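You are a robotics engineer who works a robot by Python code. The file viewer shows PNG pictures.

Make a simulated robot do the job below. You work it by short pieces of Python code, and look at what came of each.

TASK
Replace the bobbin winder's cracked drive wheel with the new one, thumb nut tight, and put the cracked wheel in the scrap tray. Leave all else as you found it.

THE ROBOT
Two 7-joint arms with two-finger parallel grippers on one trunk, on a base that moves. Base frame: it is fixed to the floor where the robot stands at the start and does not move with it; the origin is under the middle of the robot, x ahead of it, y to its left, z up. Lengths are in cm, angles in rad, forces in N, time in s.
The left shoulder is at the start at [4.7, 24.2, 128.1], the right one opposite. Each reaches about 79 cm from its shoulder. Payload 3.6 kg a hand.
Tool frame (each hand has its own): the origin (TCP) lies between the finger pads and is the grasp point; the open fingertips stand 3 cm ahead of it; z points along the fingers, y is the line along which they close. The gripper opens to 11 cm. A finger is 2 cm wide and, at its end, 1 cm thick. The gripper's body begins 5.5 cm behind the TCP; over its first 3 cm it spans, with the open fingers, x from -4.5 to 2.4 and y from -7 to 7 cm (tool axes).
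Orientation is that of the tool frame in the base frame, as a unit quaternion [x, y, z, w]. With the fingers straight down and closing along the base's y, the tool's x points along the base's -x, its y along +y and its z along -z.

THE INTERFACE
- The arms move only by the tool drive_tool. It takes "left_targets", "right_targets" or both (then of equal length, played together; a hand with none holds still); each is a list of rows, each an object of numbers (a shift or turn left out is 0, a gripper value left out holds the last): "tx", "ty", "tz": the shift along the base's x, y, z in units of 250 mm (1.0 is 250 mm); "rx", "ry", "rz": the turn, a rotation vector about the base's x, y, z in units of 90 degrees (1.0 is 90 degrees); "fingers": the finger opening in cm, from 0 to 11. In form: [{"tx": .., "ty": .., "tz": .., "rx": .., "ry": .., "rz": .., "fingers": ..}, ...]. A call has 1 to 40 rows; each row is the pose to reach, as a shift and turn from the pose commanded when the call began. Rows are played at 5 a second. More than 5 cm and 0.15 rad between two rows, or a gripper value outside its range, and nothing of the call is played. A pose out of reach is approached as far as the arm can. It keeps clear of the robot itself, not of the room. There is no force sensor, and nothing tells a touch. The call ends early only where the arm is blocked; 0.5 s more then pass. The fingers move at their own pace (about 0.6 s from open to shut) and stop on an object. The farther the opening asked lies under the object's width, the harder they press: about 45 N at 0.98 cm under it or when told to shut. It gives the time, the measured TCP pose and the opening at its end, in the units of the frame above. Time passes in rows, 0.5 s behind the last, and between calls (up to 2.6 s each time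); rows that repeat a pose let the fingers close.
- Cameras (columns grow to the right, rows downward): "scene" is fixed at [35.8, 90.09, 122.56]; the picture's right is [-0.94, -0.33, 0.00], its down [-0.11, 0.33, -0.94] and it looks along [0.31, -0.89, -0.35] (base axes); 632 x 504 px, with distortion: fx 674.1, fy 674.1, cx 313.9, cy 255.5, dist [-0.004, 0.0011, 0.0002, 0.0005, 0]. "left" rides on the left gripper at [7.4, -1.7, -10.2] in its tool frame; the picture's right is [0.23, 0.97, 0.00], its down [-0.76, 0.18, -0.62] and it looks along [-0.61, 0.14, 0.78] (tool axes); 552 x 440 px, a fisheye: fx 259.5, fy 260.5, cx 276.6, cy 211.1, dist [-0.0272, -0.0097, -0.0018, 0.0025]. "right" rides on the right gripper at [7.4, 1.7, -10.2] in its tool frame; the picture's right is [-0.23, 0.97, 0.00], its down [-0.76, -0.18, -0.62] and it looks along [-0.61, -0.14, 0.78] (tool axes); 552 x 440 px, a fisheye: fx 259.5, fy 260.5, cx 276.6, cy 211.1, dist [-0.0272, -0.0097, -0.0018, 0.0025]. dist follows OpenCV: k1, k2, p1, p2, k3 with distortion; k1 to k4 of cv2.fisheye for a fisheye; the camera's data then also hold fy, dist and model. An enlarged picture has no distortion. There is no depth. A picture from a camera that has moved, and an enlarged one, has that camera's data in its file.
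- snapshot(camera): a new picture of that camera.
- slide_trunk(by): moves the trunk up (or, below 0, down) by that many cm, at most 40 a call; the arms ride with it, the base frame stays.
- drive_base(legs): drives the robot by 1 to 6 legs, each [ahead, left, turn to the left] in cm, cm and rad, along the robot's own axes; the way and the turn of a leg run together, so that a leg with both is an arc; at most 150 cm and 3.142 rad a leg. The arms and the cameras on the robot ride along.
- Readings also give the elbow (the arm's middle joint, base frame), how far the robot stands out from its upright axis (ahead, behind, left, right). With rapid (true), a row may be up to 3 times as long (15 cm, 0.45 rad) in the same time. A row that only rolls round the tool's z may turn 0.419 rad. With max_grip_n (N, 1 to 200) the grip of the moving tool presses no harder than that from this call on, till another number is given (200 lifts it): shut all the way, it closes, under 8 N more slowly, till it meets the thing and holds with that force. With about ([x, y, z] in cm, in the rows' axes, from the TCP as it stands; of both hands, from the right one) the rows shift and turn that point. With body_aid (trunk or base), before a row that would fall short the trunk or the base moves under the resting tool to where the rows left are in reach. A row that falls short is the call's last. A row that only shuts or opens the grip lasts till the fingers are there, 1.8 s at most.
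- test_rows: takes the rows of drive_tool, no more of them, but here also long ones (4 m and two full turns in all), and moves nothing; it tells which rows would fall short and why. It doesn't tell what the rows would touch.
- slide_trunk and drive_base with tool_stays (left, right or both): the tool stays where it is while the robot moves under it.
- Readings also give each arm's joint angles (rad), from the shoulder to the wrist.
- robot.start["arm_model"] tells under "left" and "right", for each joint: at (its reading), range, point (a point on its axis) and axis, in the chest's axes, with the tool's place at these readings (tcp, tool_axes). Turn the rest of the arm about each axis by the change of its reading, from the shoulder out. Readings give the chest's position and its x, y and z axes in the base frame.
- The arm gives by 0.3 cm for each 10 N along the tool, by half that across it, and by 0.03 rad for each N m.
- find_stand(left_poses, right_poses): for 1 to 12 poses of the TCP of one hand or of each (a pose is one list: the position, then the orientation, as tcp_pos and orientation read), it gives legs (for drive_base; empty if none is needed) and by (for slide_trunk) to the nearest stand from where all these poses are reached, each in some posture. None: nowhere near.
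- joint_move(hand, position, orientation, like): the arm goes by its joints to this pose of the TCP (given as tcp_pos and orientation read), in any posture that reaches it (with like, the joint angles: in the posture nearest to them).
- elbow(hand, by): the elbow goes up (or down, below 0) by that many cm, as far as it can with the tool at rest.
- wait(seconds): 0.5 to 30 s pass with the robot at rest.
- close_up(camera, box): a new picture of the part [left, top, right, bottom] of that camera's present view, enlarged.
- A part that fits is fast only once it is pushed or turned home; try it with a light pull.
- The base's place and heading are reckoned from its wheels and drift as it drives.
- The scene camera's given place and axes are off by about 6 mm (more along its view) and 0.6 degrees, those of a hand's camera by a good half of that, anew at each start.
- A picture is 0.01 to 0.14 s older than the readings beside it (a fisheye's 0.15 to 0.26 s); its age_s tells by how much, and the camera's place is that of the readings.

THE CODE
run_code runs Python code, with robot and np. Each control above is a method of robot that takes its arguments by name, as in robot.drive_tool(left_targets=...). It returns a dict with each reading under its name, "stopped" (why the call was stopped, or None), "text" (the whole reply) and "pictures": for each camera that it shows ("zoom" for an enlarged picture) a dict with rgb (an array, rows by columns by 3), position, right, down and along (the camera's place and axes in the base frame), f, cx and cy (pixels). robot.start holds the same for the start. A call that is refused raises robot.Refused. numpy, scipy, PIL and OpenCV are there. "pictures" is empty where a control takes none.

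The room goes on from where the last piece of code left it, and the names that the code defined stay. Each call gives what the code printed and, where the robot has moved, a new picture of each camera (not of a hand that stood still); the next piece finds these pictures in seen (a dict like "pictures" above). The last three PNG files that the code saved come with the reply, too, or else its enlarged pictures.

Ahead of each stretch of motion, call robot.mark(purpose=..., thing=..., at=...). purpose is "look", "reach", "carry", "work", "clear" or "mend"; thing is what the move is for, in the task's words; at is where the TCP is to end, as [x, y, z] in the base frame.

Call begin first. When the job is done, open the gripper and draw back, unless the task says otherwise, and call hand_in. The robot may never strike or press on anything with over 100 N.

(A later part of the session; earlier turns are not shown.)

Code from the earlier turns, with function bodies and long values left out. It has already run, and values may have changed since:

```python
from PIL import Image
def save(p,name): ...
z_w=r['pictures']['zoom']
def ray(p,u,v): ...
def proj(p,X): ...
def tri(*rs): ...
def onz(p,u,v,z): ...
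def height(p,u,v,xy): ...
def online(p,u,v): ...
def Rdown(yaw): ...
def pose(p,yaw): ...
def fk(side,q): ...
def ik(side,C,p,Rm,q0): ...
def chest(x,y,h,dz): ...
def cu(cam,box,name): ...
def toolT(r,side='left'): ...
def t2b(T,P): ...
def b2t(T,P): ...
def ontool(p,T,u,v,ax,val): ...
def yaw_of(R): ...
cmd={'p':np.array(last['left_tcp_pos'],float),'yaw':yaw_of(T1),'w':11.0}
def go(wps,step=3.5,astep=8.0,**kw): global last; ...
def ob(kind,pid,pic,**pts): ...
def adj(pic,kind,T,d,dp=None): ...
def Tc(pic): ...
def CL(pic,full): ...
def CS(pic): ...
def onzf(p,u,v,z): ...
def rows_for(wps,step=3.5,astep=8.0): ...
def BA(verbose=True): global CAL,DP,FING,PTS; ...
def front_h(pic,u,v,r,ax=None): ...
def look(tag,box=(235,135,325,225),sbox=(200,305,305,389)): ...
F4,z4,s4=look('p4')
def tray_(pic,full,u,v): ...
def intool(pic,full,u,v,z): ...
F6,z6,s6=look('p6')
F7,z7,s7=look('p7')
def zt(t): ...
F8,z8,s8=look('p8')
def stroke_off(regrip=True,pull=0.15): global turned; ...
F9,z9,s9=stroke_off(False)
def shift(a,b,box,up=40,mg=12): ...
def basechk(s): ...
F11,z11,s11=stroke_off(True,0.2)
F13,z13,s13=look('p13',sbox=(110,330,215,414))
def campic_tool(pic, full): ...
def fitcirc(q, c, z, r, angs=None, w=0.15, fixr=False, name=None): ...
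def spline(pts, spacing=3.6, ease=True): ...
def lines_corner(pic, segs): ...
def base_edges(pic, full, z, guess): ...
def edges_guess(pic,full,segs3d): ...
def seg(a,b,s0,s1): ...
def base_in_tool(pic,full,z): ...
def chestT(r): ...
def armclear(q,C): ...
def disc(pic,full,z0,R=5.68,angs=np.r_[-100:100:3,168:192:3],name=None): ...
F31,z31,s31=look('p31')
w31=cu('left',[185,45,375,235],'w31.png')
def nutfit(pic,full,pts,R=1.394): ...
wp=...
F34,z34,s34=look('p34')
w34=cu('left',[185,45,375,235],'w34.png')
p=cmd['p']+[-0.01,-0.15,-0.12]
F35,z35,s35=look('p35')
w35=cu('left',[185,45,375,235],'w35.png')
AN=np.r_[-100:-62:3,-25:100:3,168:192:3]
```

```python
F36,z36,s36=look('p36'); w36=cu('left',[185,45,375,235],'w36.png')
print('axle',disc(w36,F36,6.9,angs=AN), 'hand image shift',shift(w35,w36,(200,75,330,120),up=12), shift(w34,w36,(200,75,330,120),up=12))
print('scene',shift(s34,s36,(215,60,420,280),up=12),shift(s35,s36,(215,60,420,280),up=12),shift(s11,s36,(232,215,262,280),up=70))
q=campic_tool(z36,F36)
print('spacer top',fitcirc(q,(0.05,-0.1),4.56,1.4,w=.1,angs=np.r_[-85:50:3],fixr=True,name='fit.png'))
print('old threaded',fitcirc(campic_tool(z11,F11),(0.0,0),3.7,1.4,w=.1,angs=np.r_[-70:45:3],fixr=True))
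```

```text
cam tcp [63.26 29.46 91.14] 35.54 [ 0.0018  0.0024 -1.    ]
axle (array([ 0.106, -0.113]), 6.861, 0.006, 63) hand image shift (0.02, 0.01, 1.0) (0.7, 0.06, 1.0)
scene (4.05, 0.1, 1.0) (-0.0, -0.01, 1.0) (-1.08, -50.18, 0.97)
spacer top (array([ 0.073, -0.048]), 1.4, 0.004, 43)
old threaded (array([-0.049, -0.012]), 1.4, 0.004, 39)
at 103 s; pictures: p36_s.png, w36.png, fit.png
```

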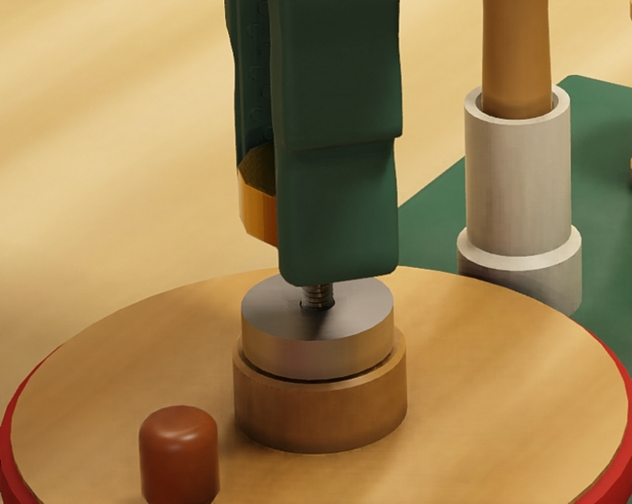

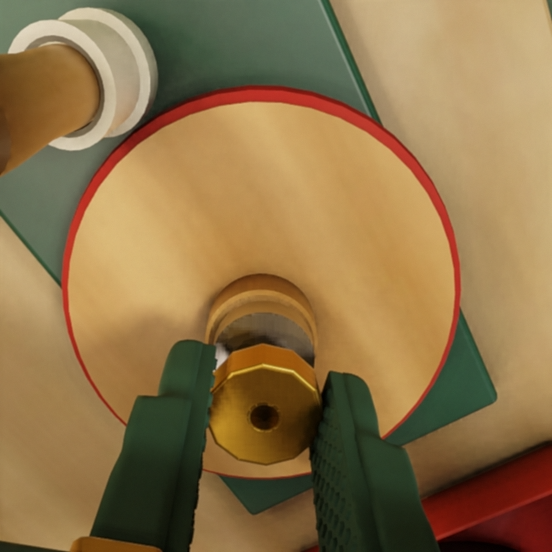

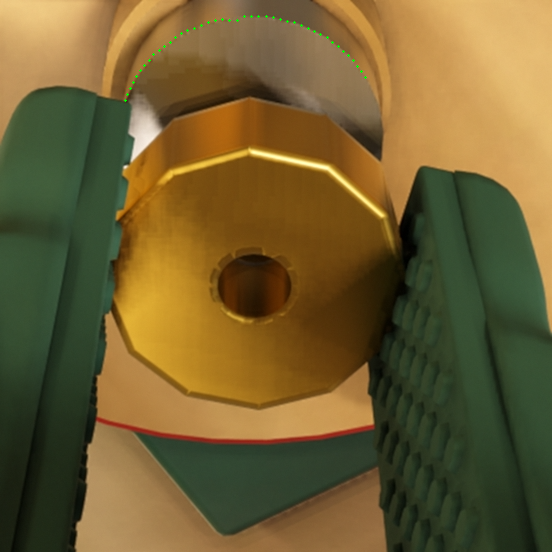

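```python
def crop(p,b,k=4): return Image.fromarray(p['rgb']).crop(b).resize(((b[2]-b[0])*k,(b[3]-b[1])*k),Image.BICUBIC)
W=Image.new('RGB',(1320,880))
for i,s in enumerate((s7,s11,s36)): W.paste(crop(s,(220,130,330,350)),(440*i,0))
W.save('cmp.png')
print('finger',shift(s11,s36,(290,170,410,210),up=70),shift(s7,s11,(290,180,410,215),up=70))
print('nut',shift(s11,s36,(232,205,275,290),up=70))
for an in (AN,np.r_[-100:100:3,168:192:3]): print(disc(w36,F36,6.9,angs=an))
q=campic_tool(w36,F36); print('hub base',fitcirc(q,(0.1,-0.1),6.86,1.6,w=.12,angs=np.r_[-70:40:3],fixr=True,name='fit.png'))
q=campic_tool(w31,F31); print('hub base 31',fitcirc(q,(0,0),6.63,1.6,w=.12,angs=np.r_[-70:40:3],fixr=True))
```

```text
finger (-2.62, -43.33, 0.95) (-1.3, -14.13, 0.91)
nut (-3.8, -54.59, 0.95)
(array([ 0.106, -0.113]), 6.861, 0.006, 63)
(array([ 0.106, -0.113]), 6.861, 0.005, 75)
hub base (array([ 0.088, -0.115]), 1.6, 0.002, 35)
hub base 31 (array([-0.052,  0.061]), 1.6, 0.003, 34)
at 103 s; pictures: cmp.png, fit.png
```

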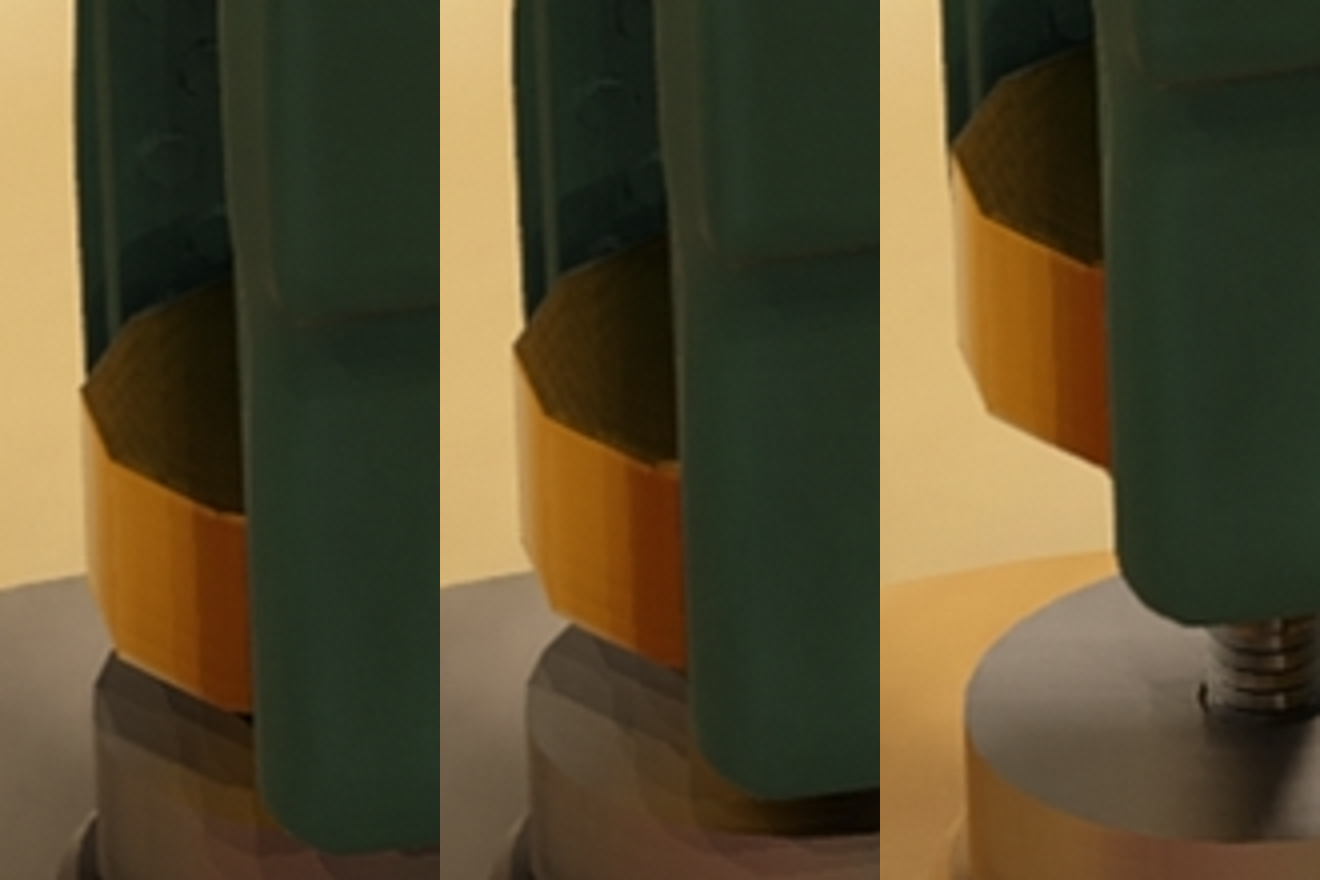

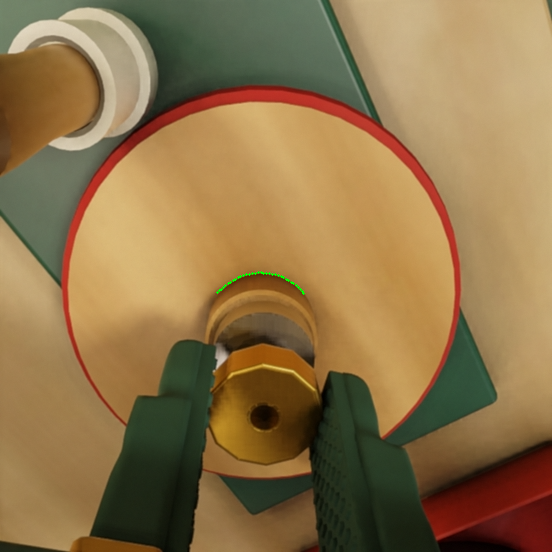

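```python
p=cmd['p']+[0.025,-0.06,0]
r=go([(p+[0,0,-0.3],35.5,0,1),(p+[0,0,-1.08],35.5,0,3)])
```

```text
rows 4 t 104.3 stopped None pos [63.24, 29.38, 90.35] err [-0.16  0.12  0.45] yaw 35.53 dyaw 0.03 z axis [ 0.0013  0.0025 -1.    ] w 2.64 q [0.199, 0.976, -0.351, 1.894, 1.581, -1.943, 2.115]
at 104 s; pictures: scene, left
```

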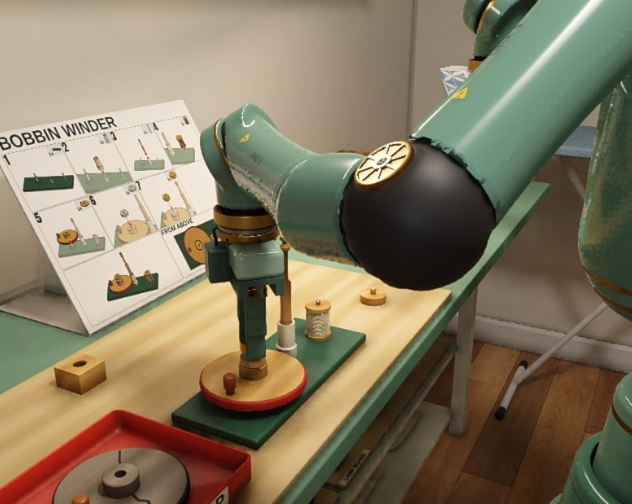

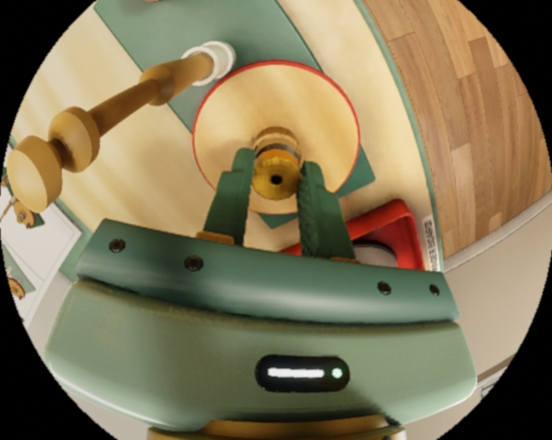

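```python
F37,z37,s37=look('p37')
def nut_h(s): 
    d=shift(s7,s,(236,212,276,262),up=70); return d, 'turns out',round((270+(-d[1])/4.92*360)/360,2)
for s in (s9,s11,s37): print(nut_h(s))
print(basechk(s37)[0])
W=Image.new('RGB',(1320,880))
for i,s in enumerate((s7,s11,s37)): W.paste(crop(s,(220,130,330,350)),(440*i,0))
W.save('cmp.png')
```

```text
cam tcp [63.42 29.39 90.37] 35.4 [ 8.0e-04  3.9e-03 -1.0e+00]
((0.3, -3.6, 0.98), 'turns out', 1.48)
((-0.89, -11.07, 0.99), 'turns out', 3.0)
((-4.97, -18.33, 0.98), 'turns out', 4.48)
(-1.86, -0.3, 0.99)
at 104 s; pictures: p37_l.png, p37_s.png, cmp.png
```

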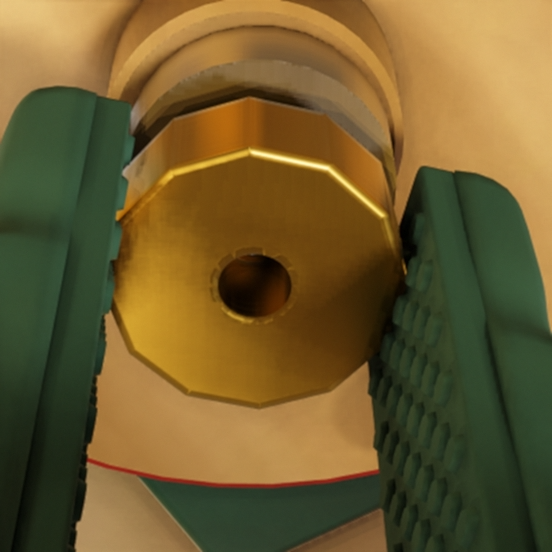

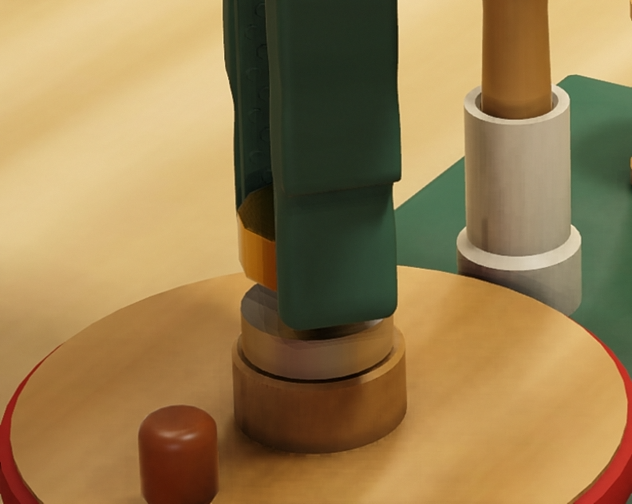

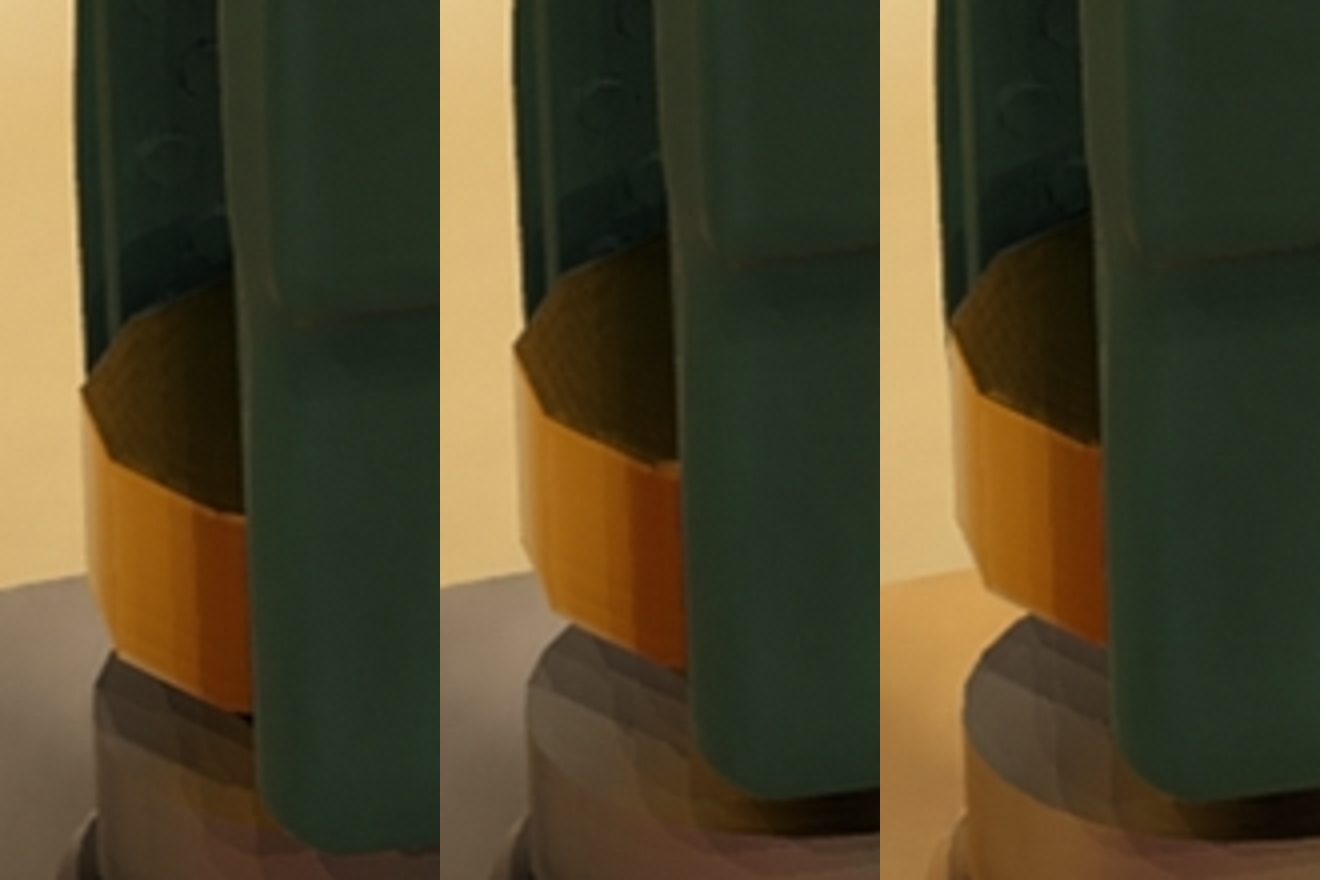

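```python
robot.mark(purpose='work',thing='thumb nut',at=[63.4,29.4,90.2])
p=cmd['p'].copy()
r=go([(p+[-0.03,0.03,0.06],-234.5,0)],astep=18)
def turns_out(s):
    d=shift(s4,s,(298,215,340,243),up=40); return d, round(-(d[1]+0.2)/4.92,2)
F38,z38,s38=look('p38'); print(turns_out(s38),basechk(s38)[0])
```

```text
rows 15 t 107.8 stopped None pos [63.27, 29.5, 90.27] err [-0.09  0.21  0.31] yaw -234.62 dyaw -0.12 z axis [ 0. -0. -1.] w 2.64 q [0.182, 0.963, -0.321, 1.901, 1.581, -1.96, -2.599]
cam tcp [63.32 29.41 90.25] 125.49 [-4.e-04 -2.e-04 -1.e+00]
((-2.81, -16.89, 0.97), 3.39) (-1.77, -0.49, 0.99)
at 108 s; pictures: scene, left, p38_l.png, p38_s.png
```

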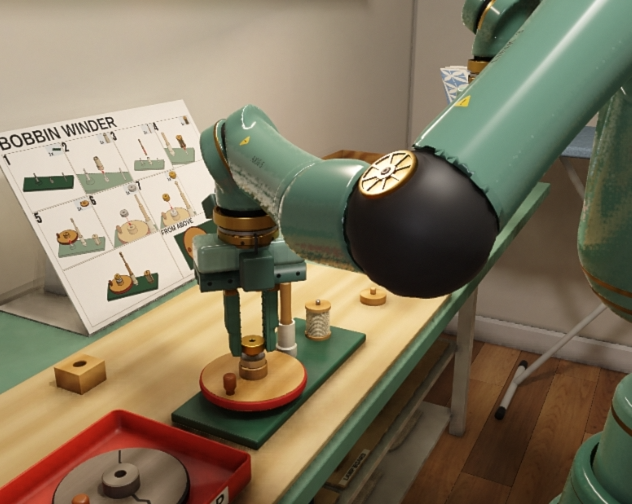

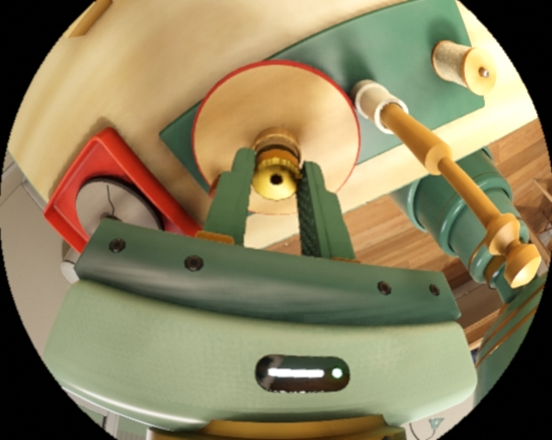

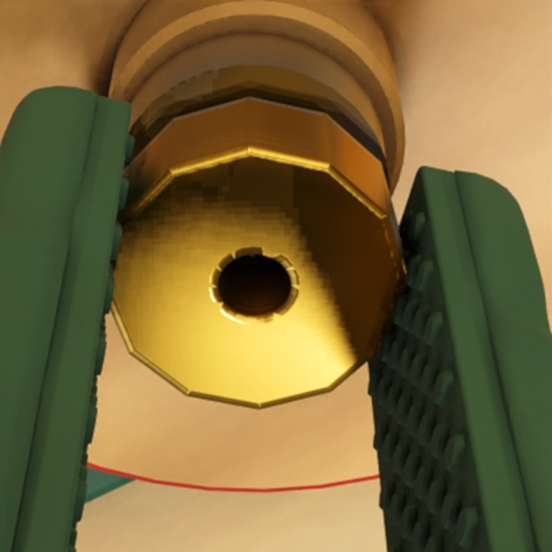

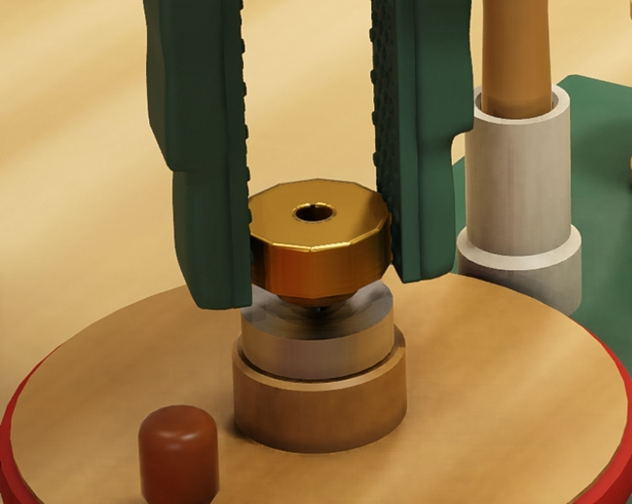

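```python
out=3.3
PX=np.array([63.37,29.35])
def pz(t): return np.r_[PX,89.78+0.1*t]
r=go([(cmd['p']+[0,0,0.1],-234.5,3.8,1),(pz(out),35.5,3.8),(pz(out),35.5,3.8,1)],astep=22.5)
F39,z39,s39=look('p39')
print('hole',fitcirc(campic_tool(z39,F39),(0,0),1.95,.345,w=.1),nut_h(s39))
```

```text
rows 14 t 110.9 stopped None pos [63.2, 29.29, 90.12] err [-0.17 -0.06  0.01] yaw 35.75 dyaw 0.25 z axis [-6.0e-04  1.9e-03 -1.0e+00] w 3.83 q [0.197, 0.983, -0.351, 1.899, 1.585, -1.934, 2.119]
cam tcp [63.31 29.31 90.2 ] 35.83 [-1.3e-03  4.0e-04 -1.0e+00]
hole (array([-0.053,  0.019]), 0.339, 0.002, 90) ((-10.03, -25.86, 0.92), 'turns out', 6.01)
at 111 s; pictures: scene, left, p39_l.png, p39_s.png
```

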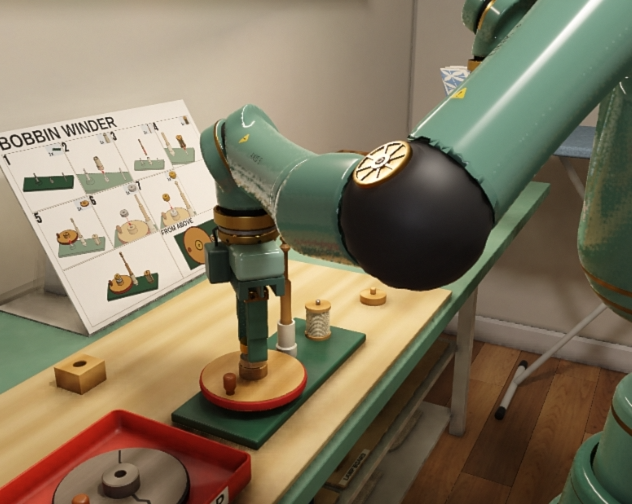

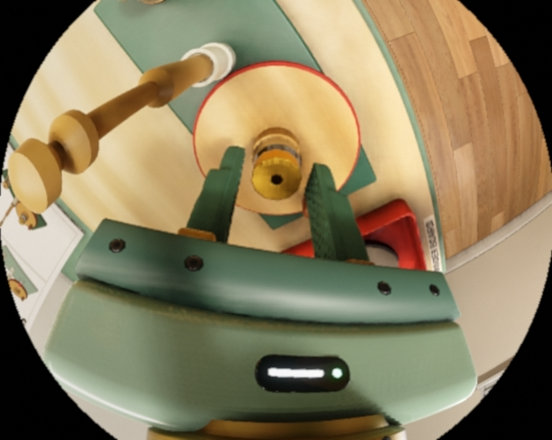

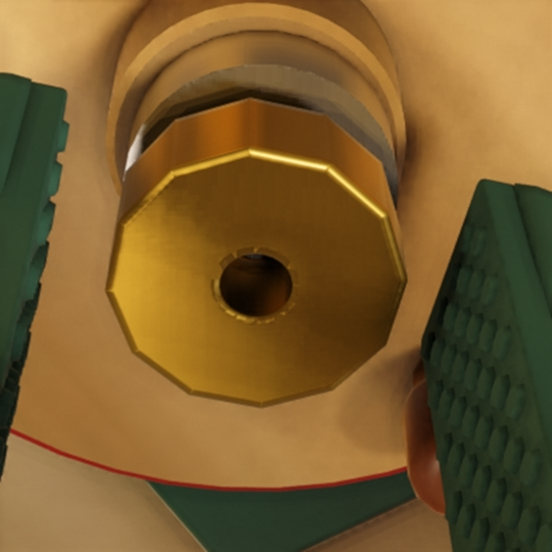

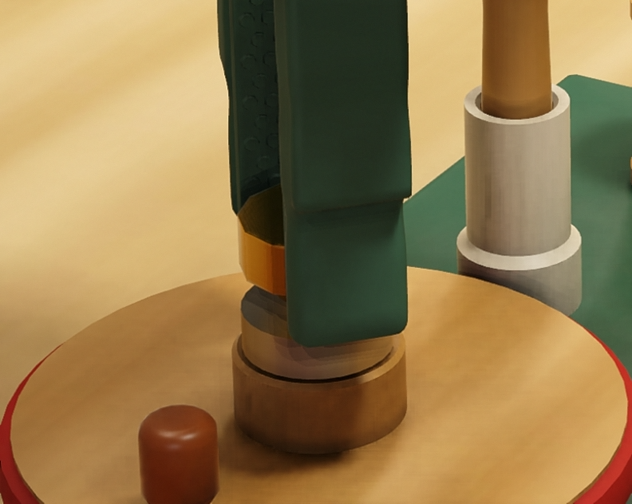

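```python
def stroke_on(regrip=True,deg=270):
    global out
    w=[]
    if regrip: w=[(cmd['p'],cmd['yaw'],3.8,1),(pz(out),35.5,3.8),(pz(out),35.5,3.8,1)]
    w+=[(pz(out),35.5,0,1),(pz(out-deg/360),35.5-deg,0)]
    r=go(w,astep=20.8); out-=deg/360
    F,z,s=look('st'); d,t=turns_out(s); print('expected',round(out,2),'seen',d,t,'base',basechk(s)[0])
    return F,z,s,t
for i in range(3):
    F40,z40,s40,t=stroke_on(i>0)
    if abs(t-out)>0.3: break
```

```text
rows 14 t 114.6 stopped None pos [63.25, 29.27, 90.1] err [-0.12 -0.08  0.06] yaw -234.67 dyaw -0.17 z axis [ 0.0062 -0.0055 -1.    ] w 2.62 q [0.176, 0.96, -0.312, 1.904, 1.578, -1.958, -2.602]
cam tcp [63.39 29.5  90.24] 125.38 [ 0.004  -0.0039 -1.    ]
expected 2.55 seen (-2.67, -13.23, 0.98) 2.65 base (-1.95, -0.66, 0.99)
rows 29 t 121.7 stopped None pos [63.22, 29.31, 90.2] err [-0.15 -0.04  0.24] yaw -234.51 dyaw -0.01 z axis [ 0.0044 -0.0045 -1.    ] w 2.62 q [0.182, 0.967, -0.326, 1.901, 1.578, -1.946, -2.602]
cam tcp [63.27 29.4  90.14] 125.48 [ 0.0016 -0.0026 -1.    ]
expected 1.8 seen (-2.15, -9.37, 0.97) 1.86 base (-1.73, -0.53, 0.98)
rows 29 t 128.9 stopped None pos [63.32, 29.35, 90.08] err [-0.05  0.    0.19] yaw -234.77 dyaw -0.27 z axis [ 2.7e-03  9.0e-04 -1.0e+00] w 2.62 q [0.182, 0.965, -0.325, 1.901, 1.574, -1.951, -2.602]
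cam tcp [63.3  29.35 90.14] 125.38 [ 0.002   0.0014 -1.    ]
expected 1.05 seen (-1.56, -5.65, 0.97) 1.11 base (-1.33, -0.37, 0.99)
at 129 s; pictures: scene, left, st_l.png, st_s.png
```

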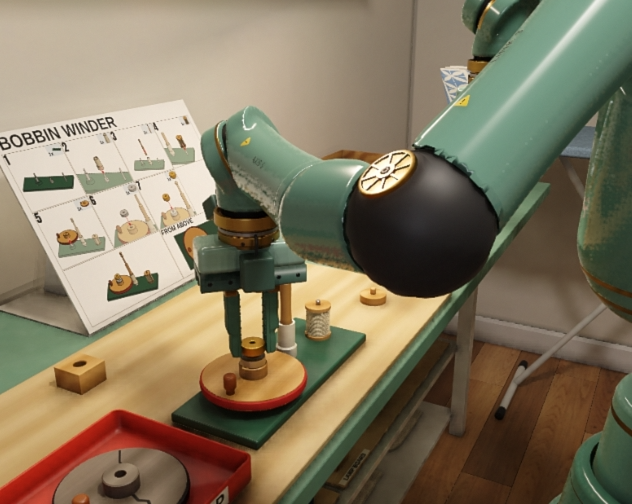

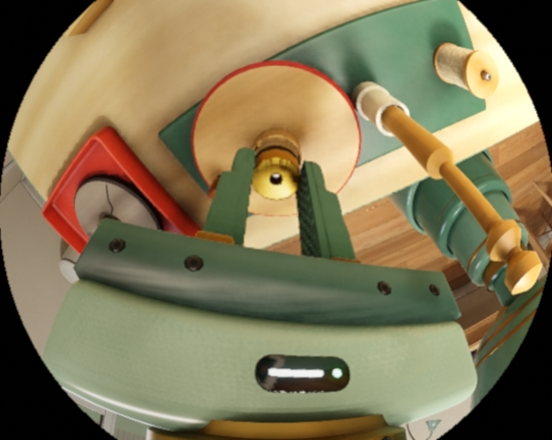

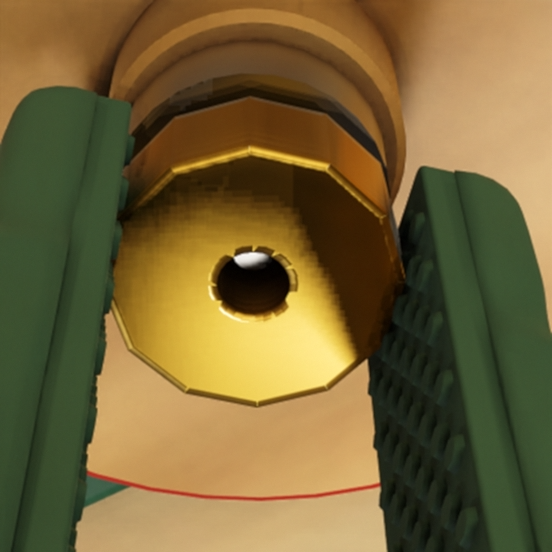

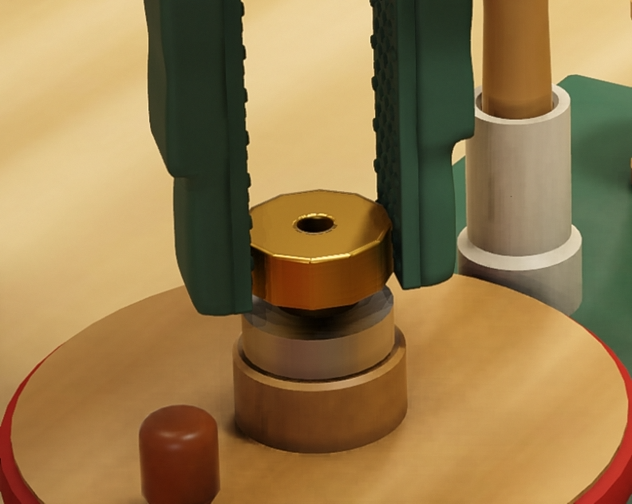

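```python
out=1.07
F41,z41,s41,t=stroke_on(True)
print(shift(s40,s41,(298,210,340,240),up=12))
if abs(t-out)<0.2:
    F42,z42,s42,t=stroke_on(True,deg=90)
    ws42=cu('scene',[160,300,380,460],'ws42.png'); w42=cu('left',[185,45,375,235],'w42.png')
    print(turns_out(s6),turns_out(s8))
```

```text
rows 29 t 136.0 stopped None pos [63.24, 29.43, 89.95] err [-0.13  0.08  0.14] yaw -234.92 dyaw -0.42 z axis [-0.0018 -0.0036 -1.    ] w 2.62 q [0.18, 0.965, -0.326, 1.895, 1.576, -1.946, -2.611]
cam tcp [63.33 29.42 90.03] 125.2 [-0.0017 -0.0025 -1.    ]
expected 0.32 seen (-1.22, -1.9, 0.97) 0.35 base (-1.12, -0.32, 0.99)
(0.39, 3.81, 0.97)
rows 21 t 141.3 stopped None pos [63.12, 29.16, 89.85] err [-0.25 -0.19  0.06] yaw -54.62 dyaw -0.12 z axis [-0.0026  0.0036 -1.    ] w 2.62 q [0.187, 0.965, -0.333, 1.895, 1.578, -1.955, 0.545]
cam tcp [63.32 29.39 89.92] -54.49 [-0.0021  0.0043 -1.    ]
expected 0.07 seen (-0.95, -0.5, 0.96) 0.06 base (-1.03, -0.26, 0.99)
((0.03, -2.03, 0.99), 0.37) ((0.03, -3.69, 0.98), 0.71)
at 141 s; pictures: scene, left, st_s.png, ws42.png, w42.png
```

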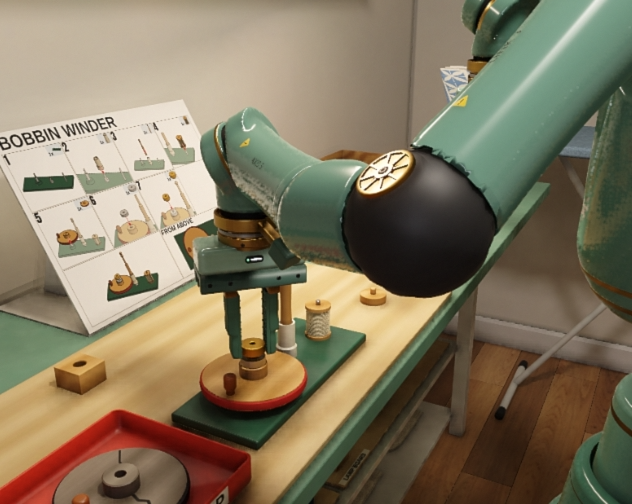

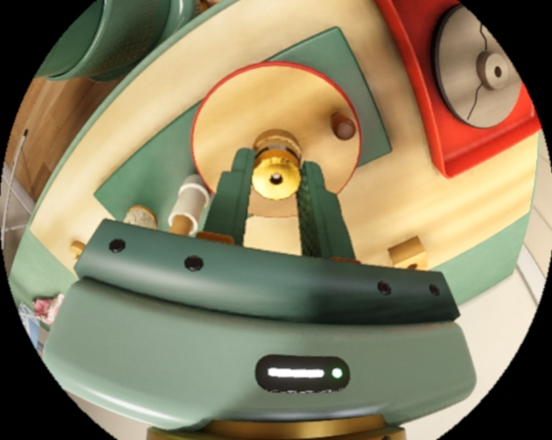

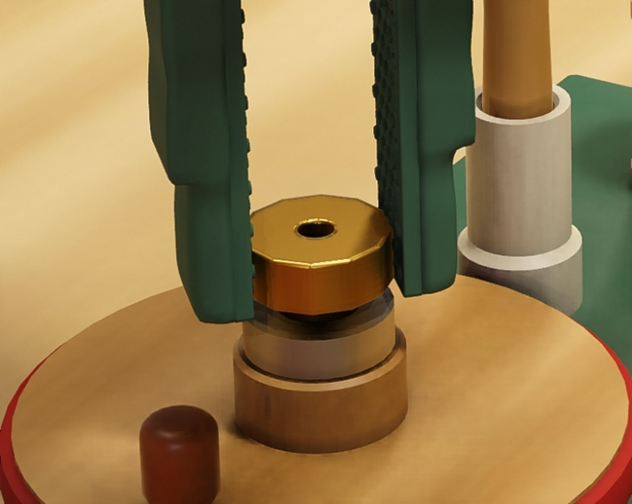

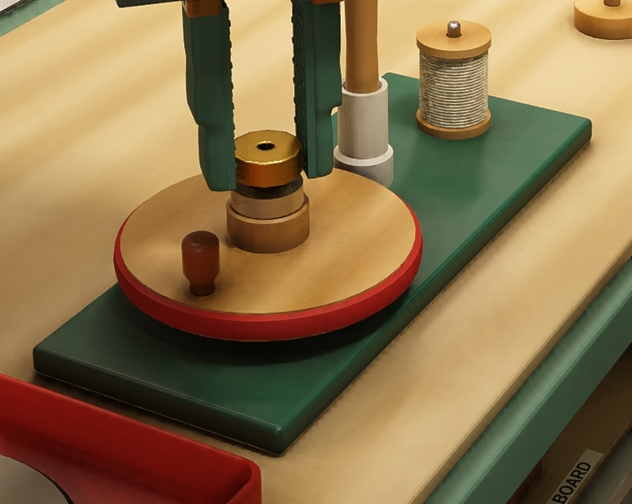

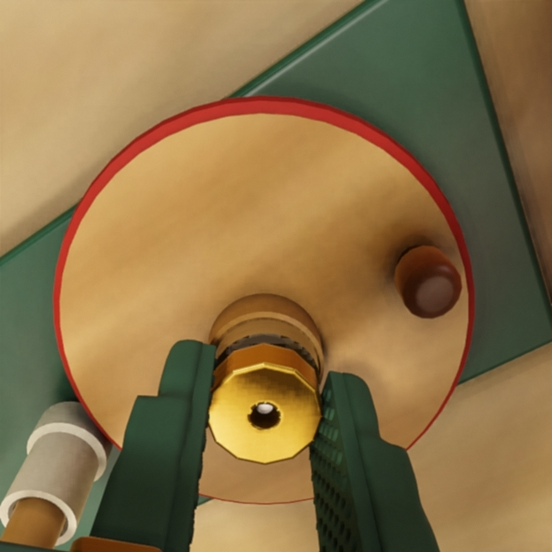

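```python
def tight_step(deg):
    r=go([(cmd['p']-[0,0,0.1*deg/360],cmd['yaw']-deg,0,2)])
    ws=cu('scene',[160,300,380,460],'ws.png'); F,z,s=look('st')
    b=shift(ws42,ws,(540,100,605,165),up=50,mg=26); dy=(yaw_of(toolT(r))-cmd['yaw']+180)%360-180
    print('  far corner',b,'nut',turns_out(s),'in hand',shift(z42,z,(130,350,330,415),up=12))
    return b,dy,r['left_width'],F,z,s
for i,d in enumerate((18,10,10,10)):
    b,dy,w,F43,z43,s43=tight_step(d)
    if abs(b[0])>2 or dy>0.7 or w>2.66: break
```

```text
rows 3 t 142.3 stopped None pos [63.12, 29.17, 89.85] err [-0.25 -0.18  0.07] yaw -72.18 dyaw 0.32 z axis [ 3.0e-04  7.2e-03 -1.0e+00] w 2.62 q [0.19, 0.972, -0.346, 1.897, 1.576, -1.944, 0.239]
cam tcp [63.34 29.27 89.94] -72.1 [ 0.0015  0.0048 -1.    ]
  far corner (0.03, -0.0, 1.0) nut ((-1.05, -0.38, 0.96), 0.04) in hand (-0.17, 1.12, 0.99)
rows 2 t 143.0 stopped None pos [63.12, 29.16, 89.85] err [-0.25 -0.19  0.07] yaw -81.72 dyaw 0.78 z axis [ 0.0011  0.0043 -1.    ] w 2.62 q [0.194, 0.977, -0.351, 1.897, 1.574, -1.937, 0.07]
cam tcp [63.37 29.46 89.96] -81.63 [ 0.0016  0.0046 -1.    ]
  far corner (0.05, -0.0, 1.0) nut ((-1.23, -0.36, 0.97), 0.03) in hand (0.6, 0.87, 0.96)
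at 143 s; pictures: scene, left, ws.png, st_l.png, st_s.png
```

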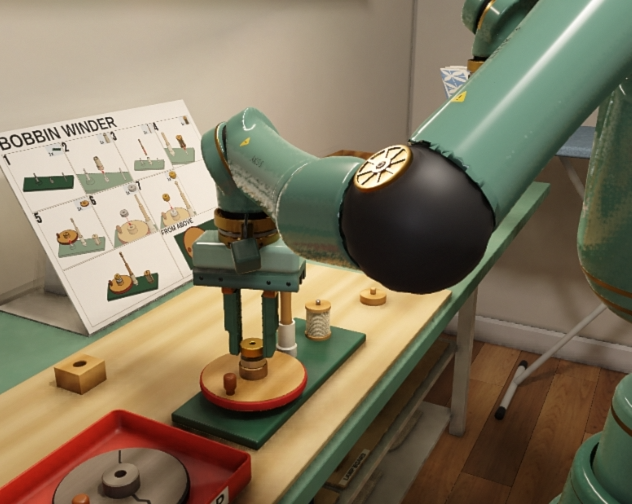

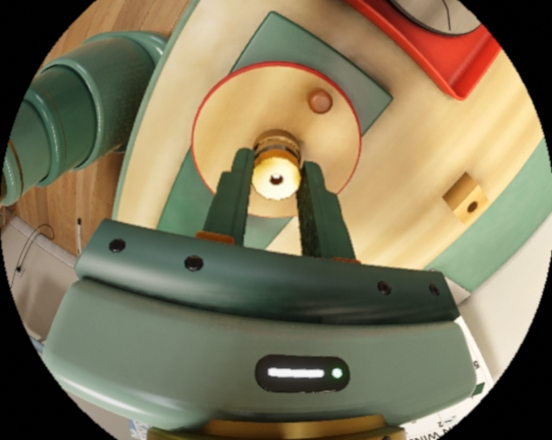

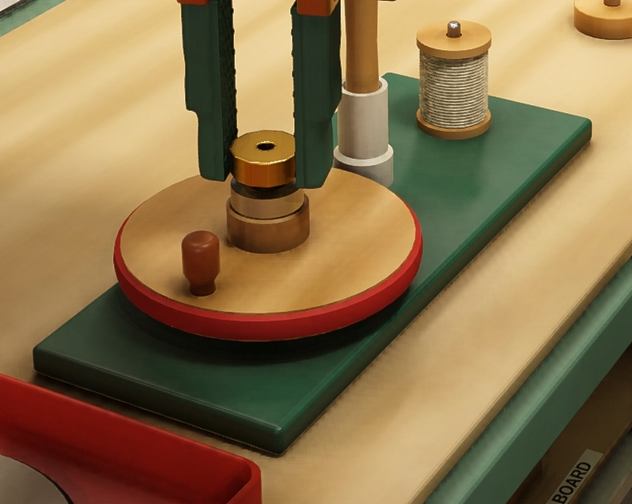

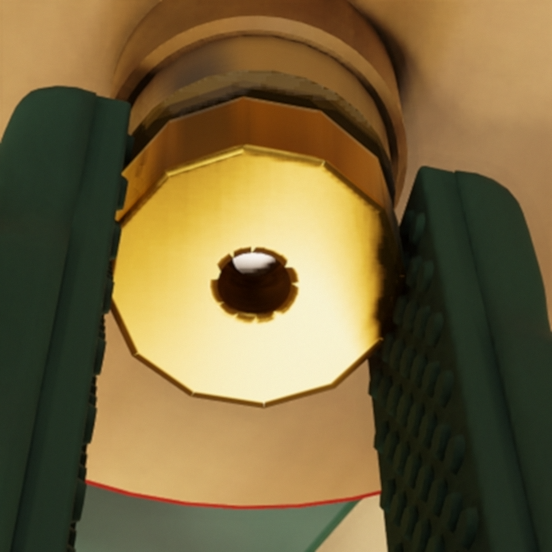

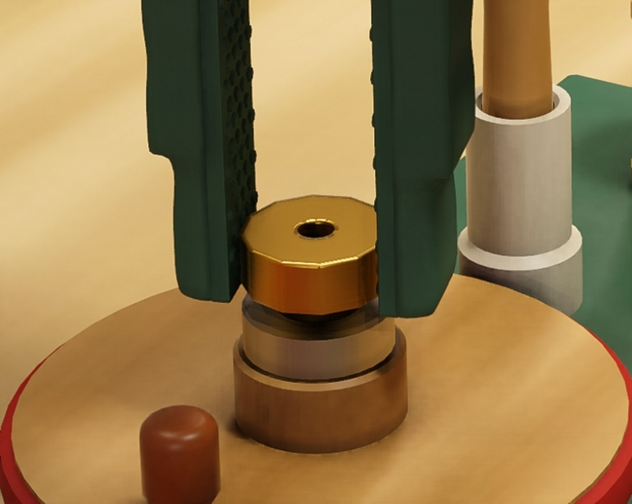

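```python
def nut_angle(s):
    return None
b,dy,w,F44,z44,s44=tight_step(8)
```

```text
rows 2 t 143.7 stopped None pos [63.11, 29.16, 89.86] err [-0.26 -0.19  0.08] yaw -89.68 dyaw 0.82 z axis [-0.      0.0057 -1.    ] w 2.65 q [0.187, 0.969, -0.339, 1.899, 1.571, -1.946, -0.068]
cam tcp [63.32 29.33 89.89] -89.6 [ 0.0022  0.0035 -1.    ]
  far corner (0.07, 0.0, 1.0) nut ((-1.01, -0.34, 0.97), 0.03) in hand (0.71, 0.41, 0.86)
at 144 s; pictures: scene, left, ws.png, st_l.png, st_s.png
```

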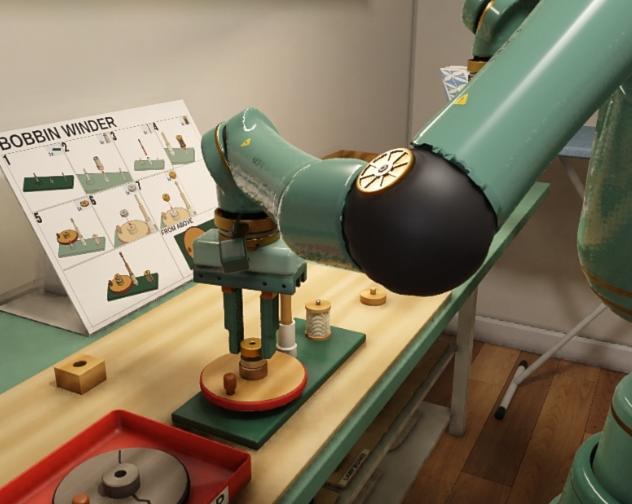

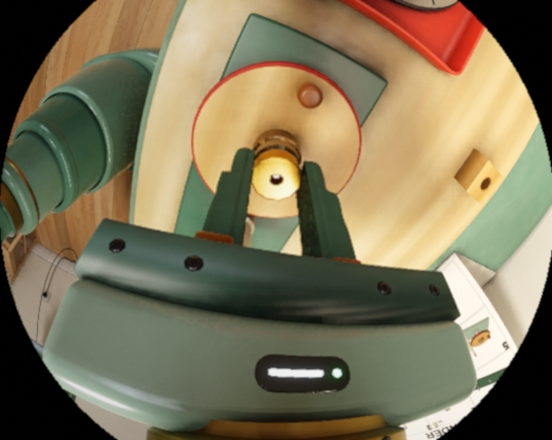

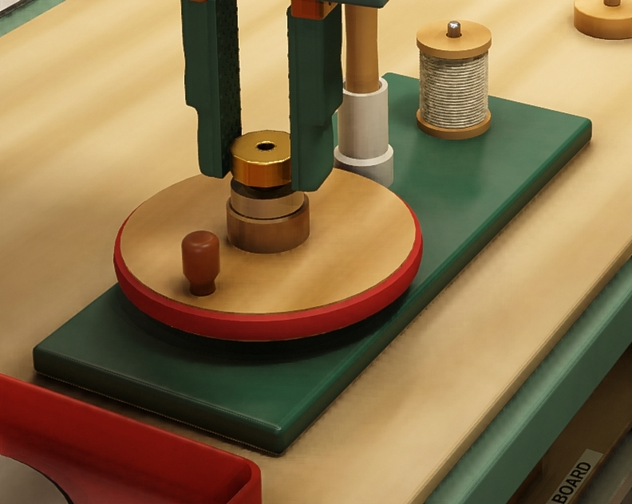

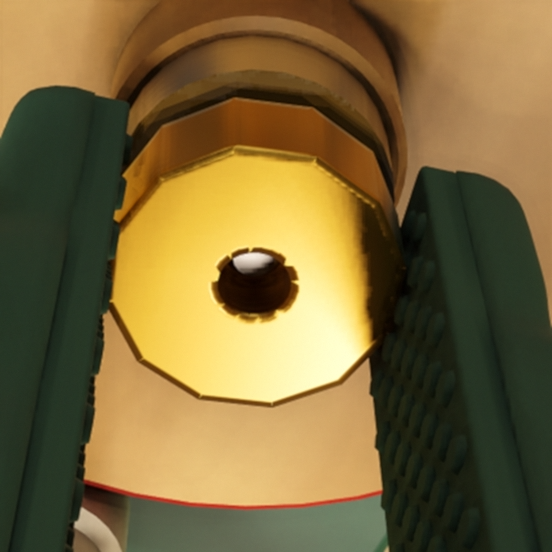

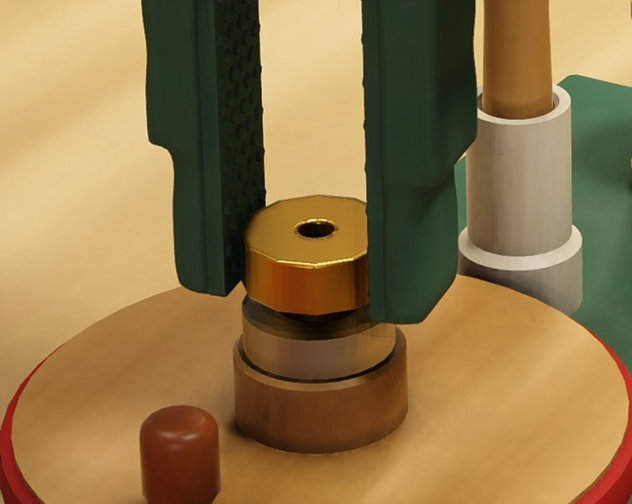

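```python
c,z,a=nutfit(z44,F44,[(235,146),(316,154),(378,201),(341,382),(273,406),(200,399),(141,362),(161,172)])
print(c,z,a,'flats in base',(yaw_of(Tc(F44))+180-a+15)%30)
c,z,a=nutfit(z4,F4,[(254,143),(333,162),(391,211),(409,277),(388,341),(332,386),(261,403),(190,390),(134,349),(107,286),(120,218),(175,164)])
print(c,z,a,'flats at first',(yaw_of(Tc(F4))+180-a+15)%30)
print('nut',shift(s4,s44,(298,215,340,243),up=12),'stack front',shift(s4,s44,(285,365,350,395),up=12))
W=Image.new('RGB',(1200,900))
for i,s in enumerate((s4,s44)): W.paste(crop(s,(240,180,390,405)),(600*i,0))
W.save('cmp.png')
```

```text
[ 0.016 -0.01 ] 1.868 9.4 flats in base 6.0011689368161285
[-0.003  0.027] 1.951 15.1 flats at first 5.596566118414614
nut (-1.01, -0.34, 0.97) stack front (-1.99, 0.02, 0.85)
at 144 s; pictures: cmp.png
```

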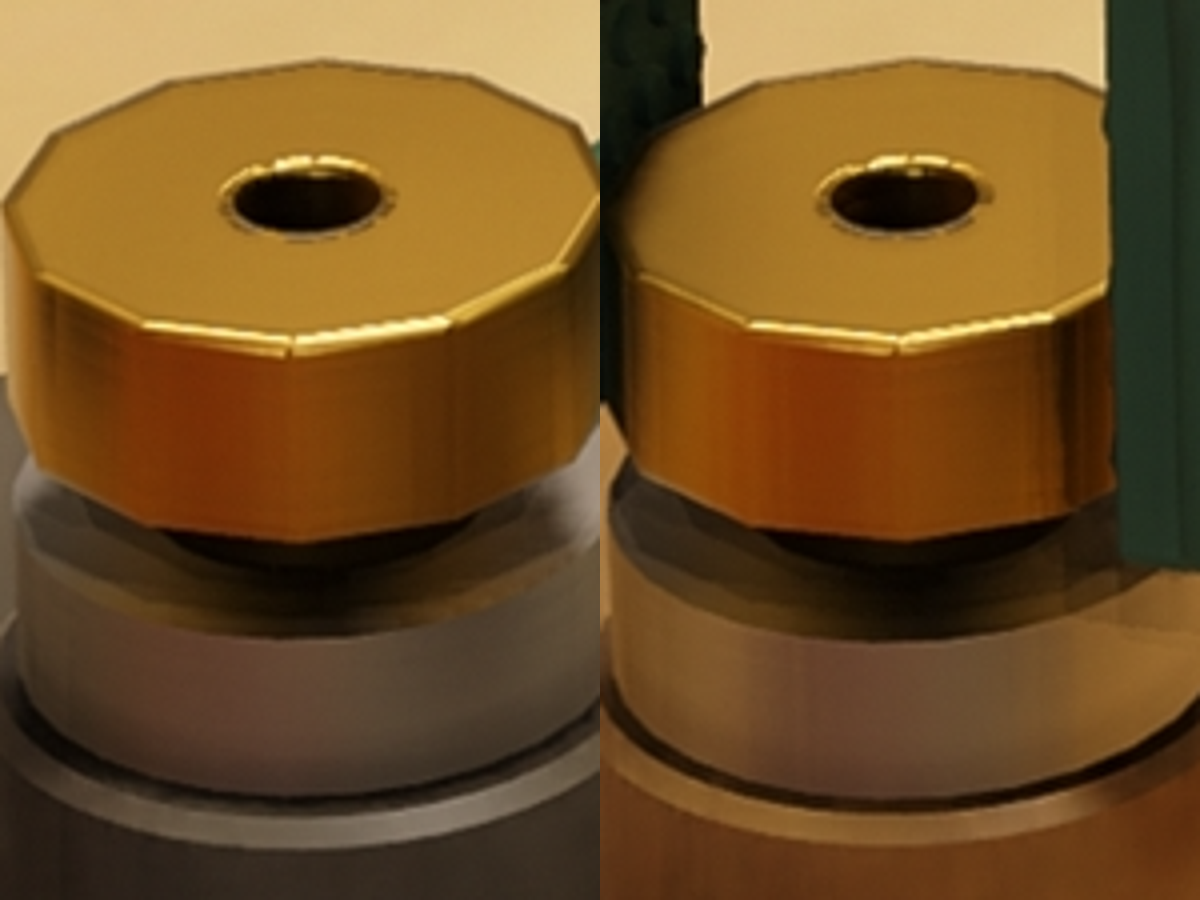

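```python
r=go([(cmd['p'],cmd['yaw']-4,0,2)],max_grip_n=46)
F45,z45,s45=look('p45')
robot.mark(purpose='clear',thing='thumb nut',at=[53,34,105])
p=cmd['p'].copy(); y=cmd['yaw']
r=go([(p,y,4.2,1),(p+[0,0,1.2],y,4.4,1),(p+[0,0.1,4],y,4.8,1),(p+[-0.6,0.8,7.5],y,5.4,1),(p+[-2.2,2,10.8],y,6.4,1),(p+[-5,3.2,13.3],y,7.6,1),(p+[-8.3,4.2,14.7],y,8.8,1),(p+[-10.6,4.6,15.1],y,10,1),(p+[-11.4,4.7,15.2],y,11,1)],step=4.5)
```

```text
rows 2 t 144.4 stopped None pos [63.11, 29.14, 89.86] err [-0.26 -0.21  0.08] yaw -93.81 dyaw 0.69 z axis [ 0.003   0.0056 -1.    ] w 2.66 q [0.188, 0.97, -0.342, 1.899, 1.571, -1.943, -0.14]
cam tcp [63.3  29.47 89.93] -93.74 [ 0.0022  0.0055 -1.    ]
rows 9 t 146.9 stopped None pos [51.7, 34.05, 105.08] err [-0.27 -0.    0.1 ] yaw -94.46 dyaw 0.04 z axis [ 5.7e-03 -2.0e-04 -1.0e+00] w 11.0 q [-0.59, 1.169, 0.654, 2.503, 2.14, -2.243, 0.216]
at 147 s; pictures: scene, left, p45_l.png, p45_s.png
```

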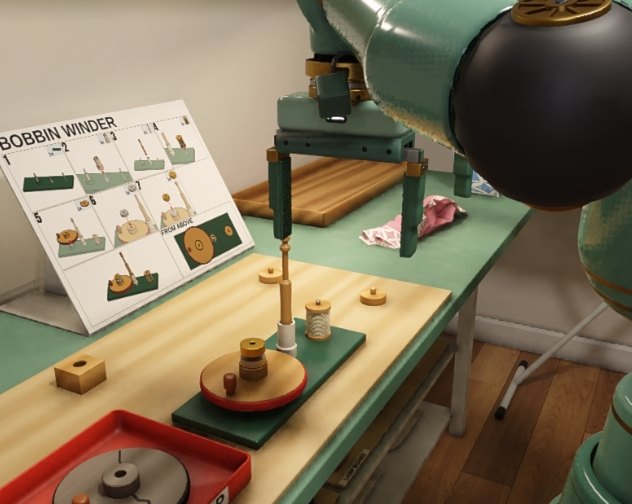

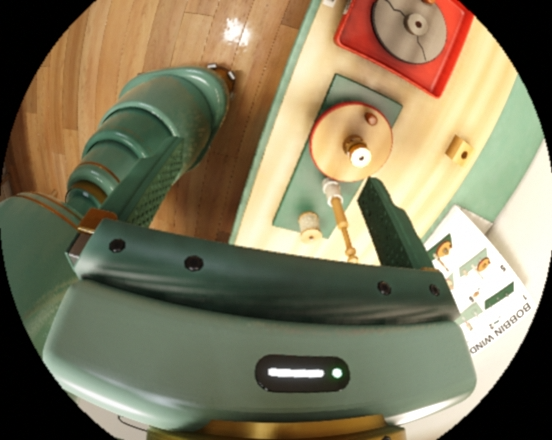

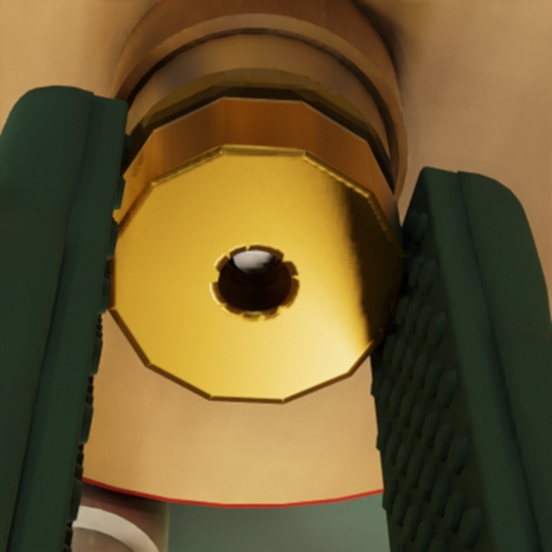

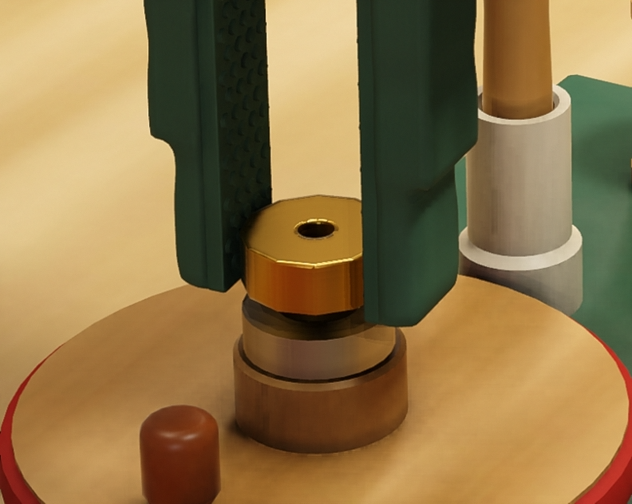

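```python
f1=cu('scene',[200,305,305,389],'f1.png'); f2=cu('scene',[160,220,380,450],'f2.png'); f3=cu('left',[200,0,460,220],'f3.png')
print('nut',shift(s4,f1,(298,215,340,243),up=12),'base',basechk(f1)[0])
print('bobbin top',shift(z_w,f2,(330,25,368,80),up=12),'spool',shift(z_w,f2,(385,165,460,270),up=12),'base corner',shift(z_w,f2,(490,235,540,285),up=12))
W=Image.new('RGB',(1200,900))
for i,s in enumerate((s4,f1)): W.paste(crop(s,(240,180,390,405)),(600*i,0))
W.save('f1.png')
```

```text
nut (-0.97, -0.26, 0.98) base (-0.88, -0.3, 0.99)
bobbin top (-0.23, 0.05, 0.43) spool (-0.22, -0.01, 0.97) base corner (-0.1, -0.06, 1.0)
at 147 s; pictures: f2.png, f3.png, f1.png
```

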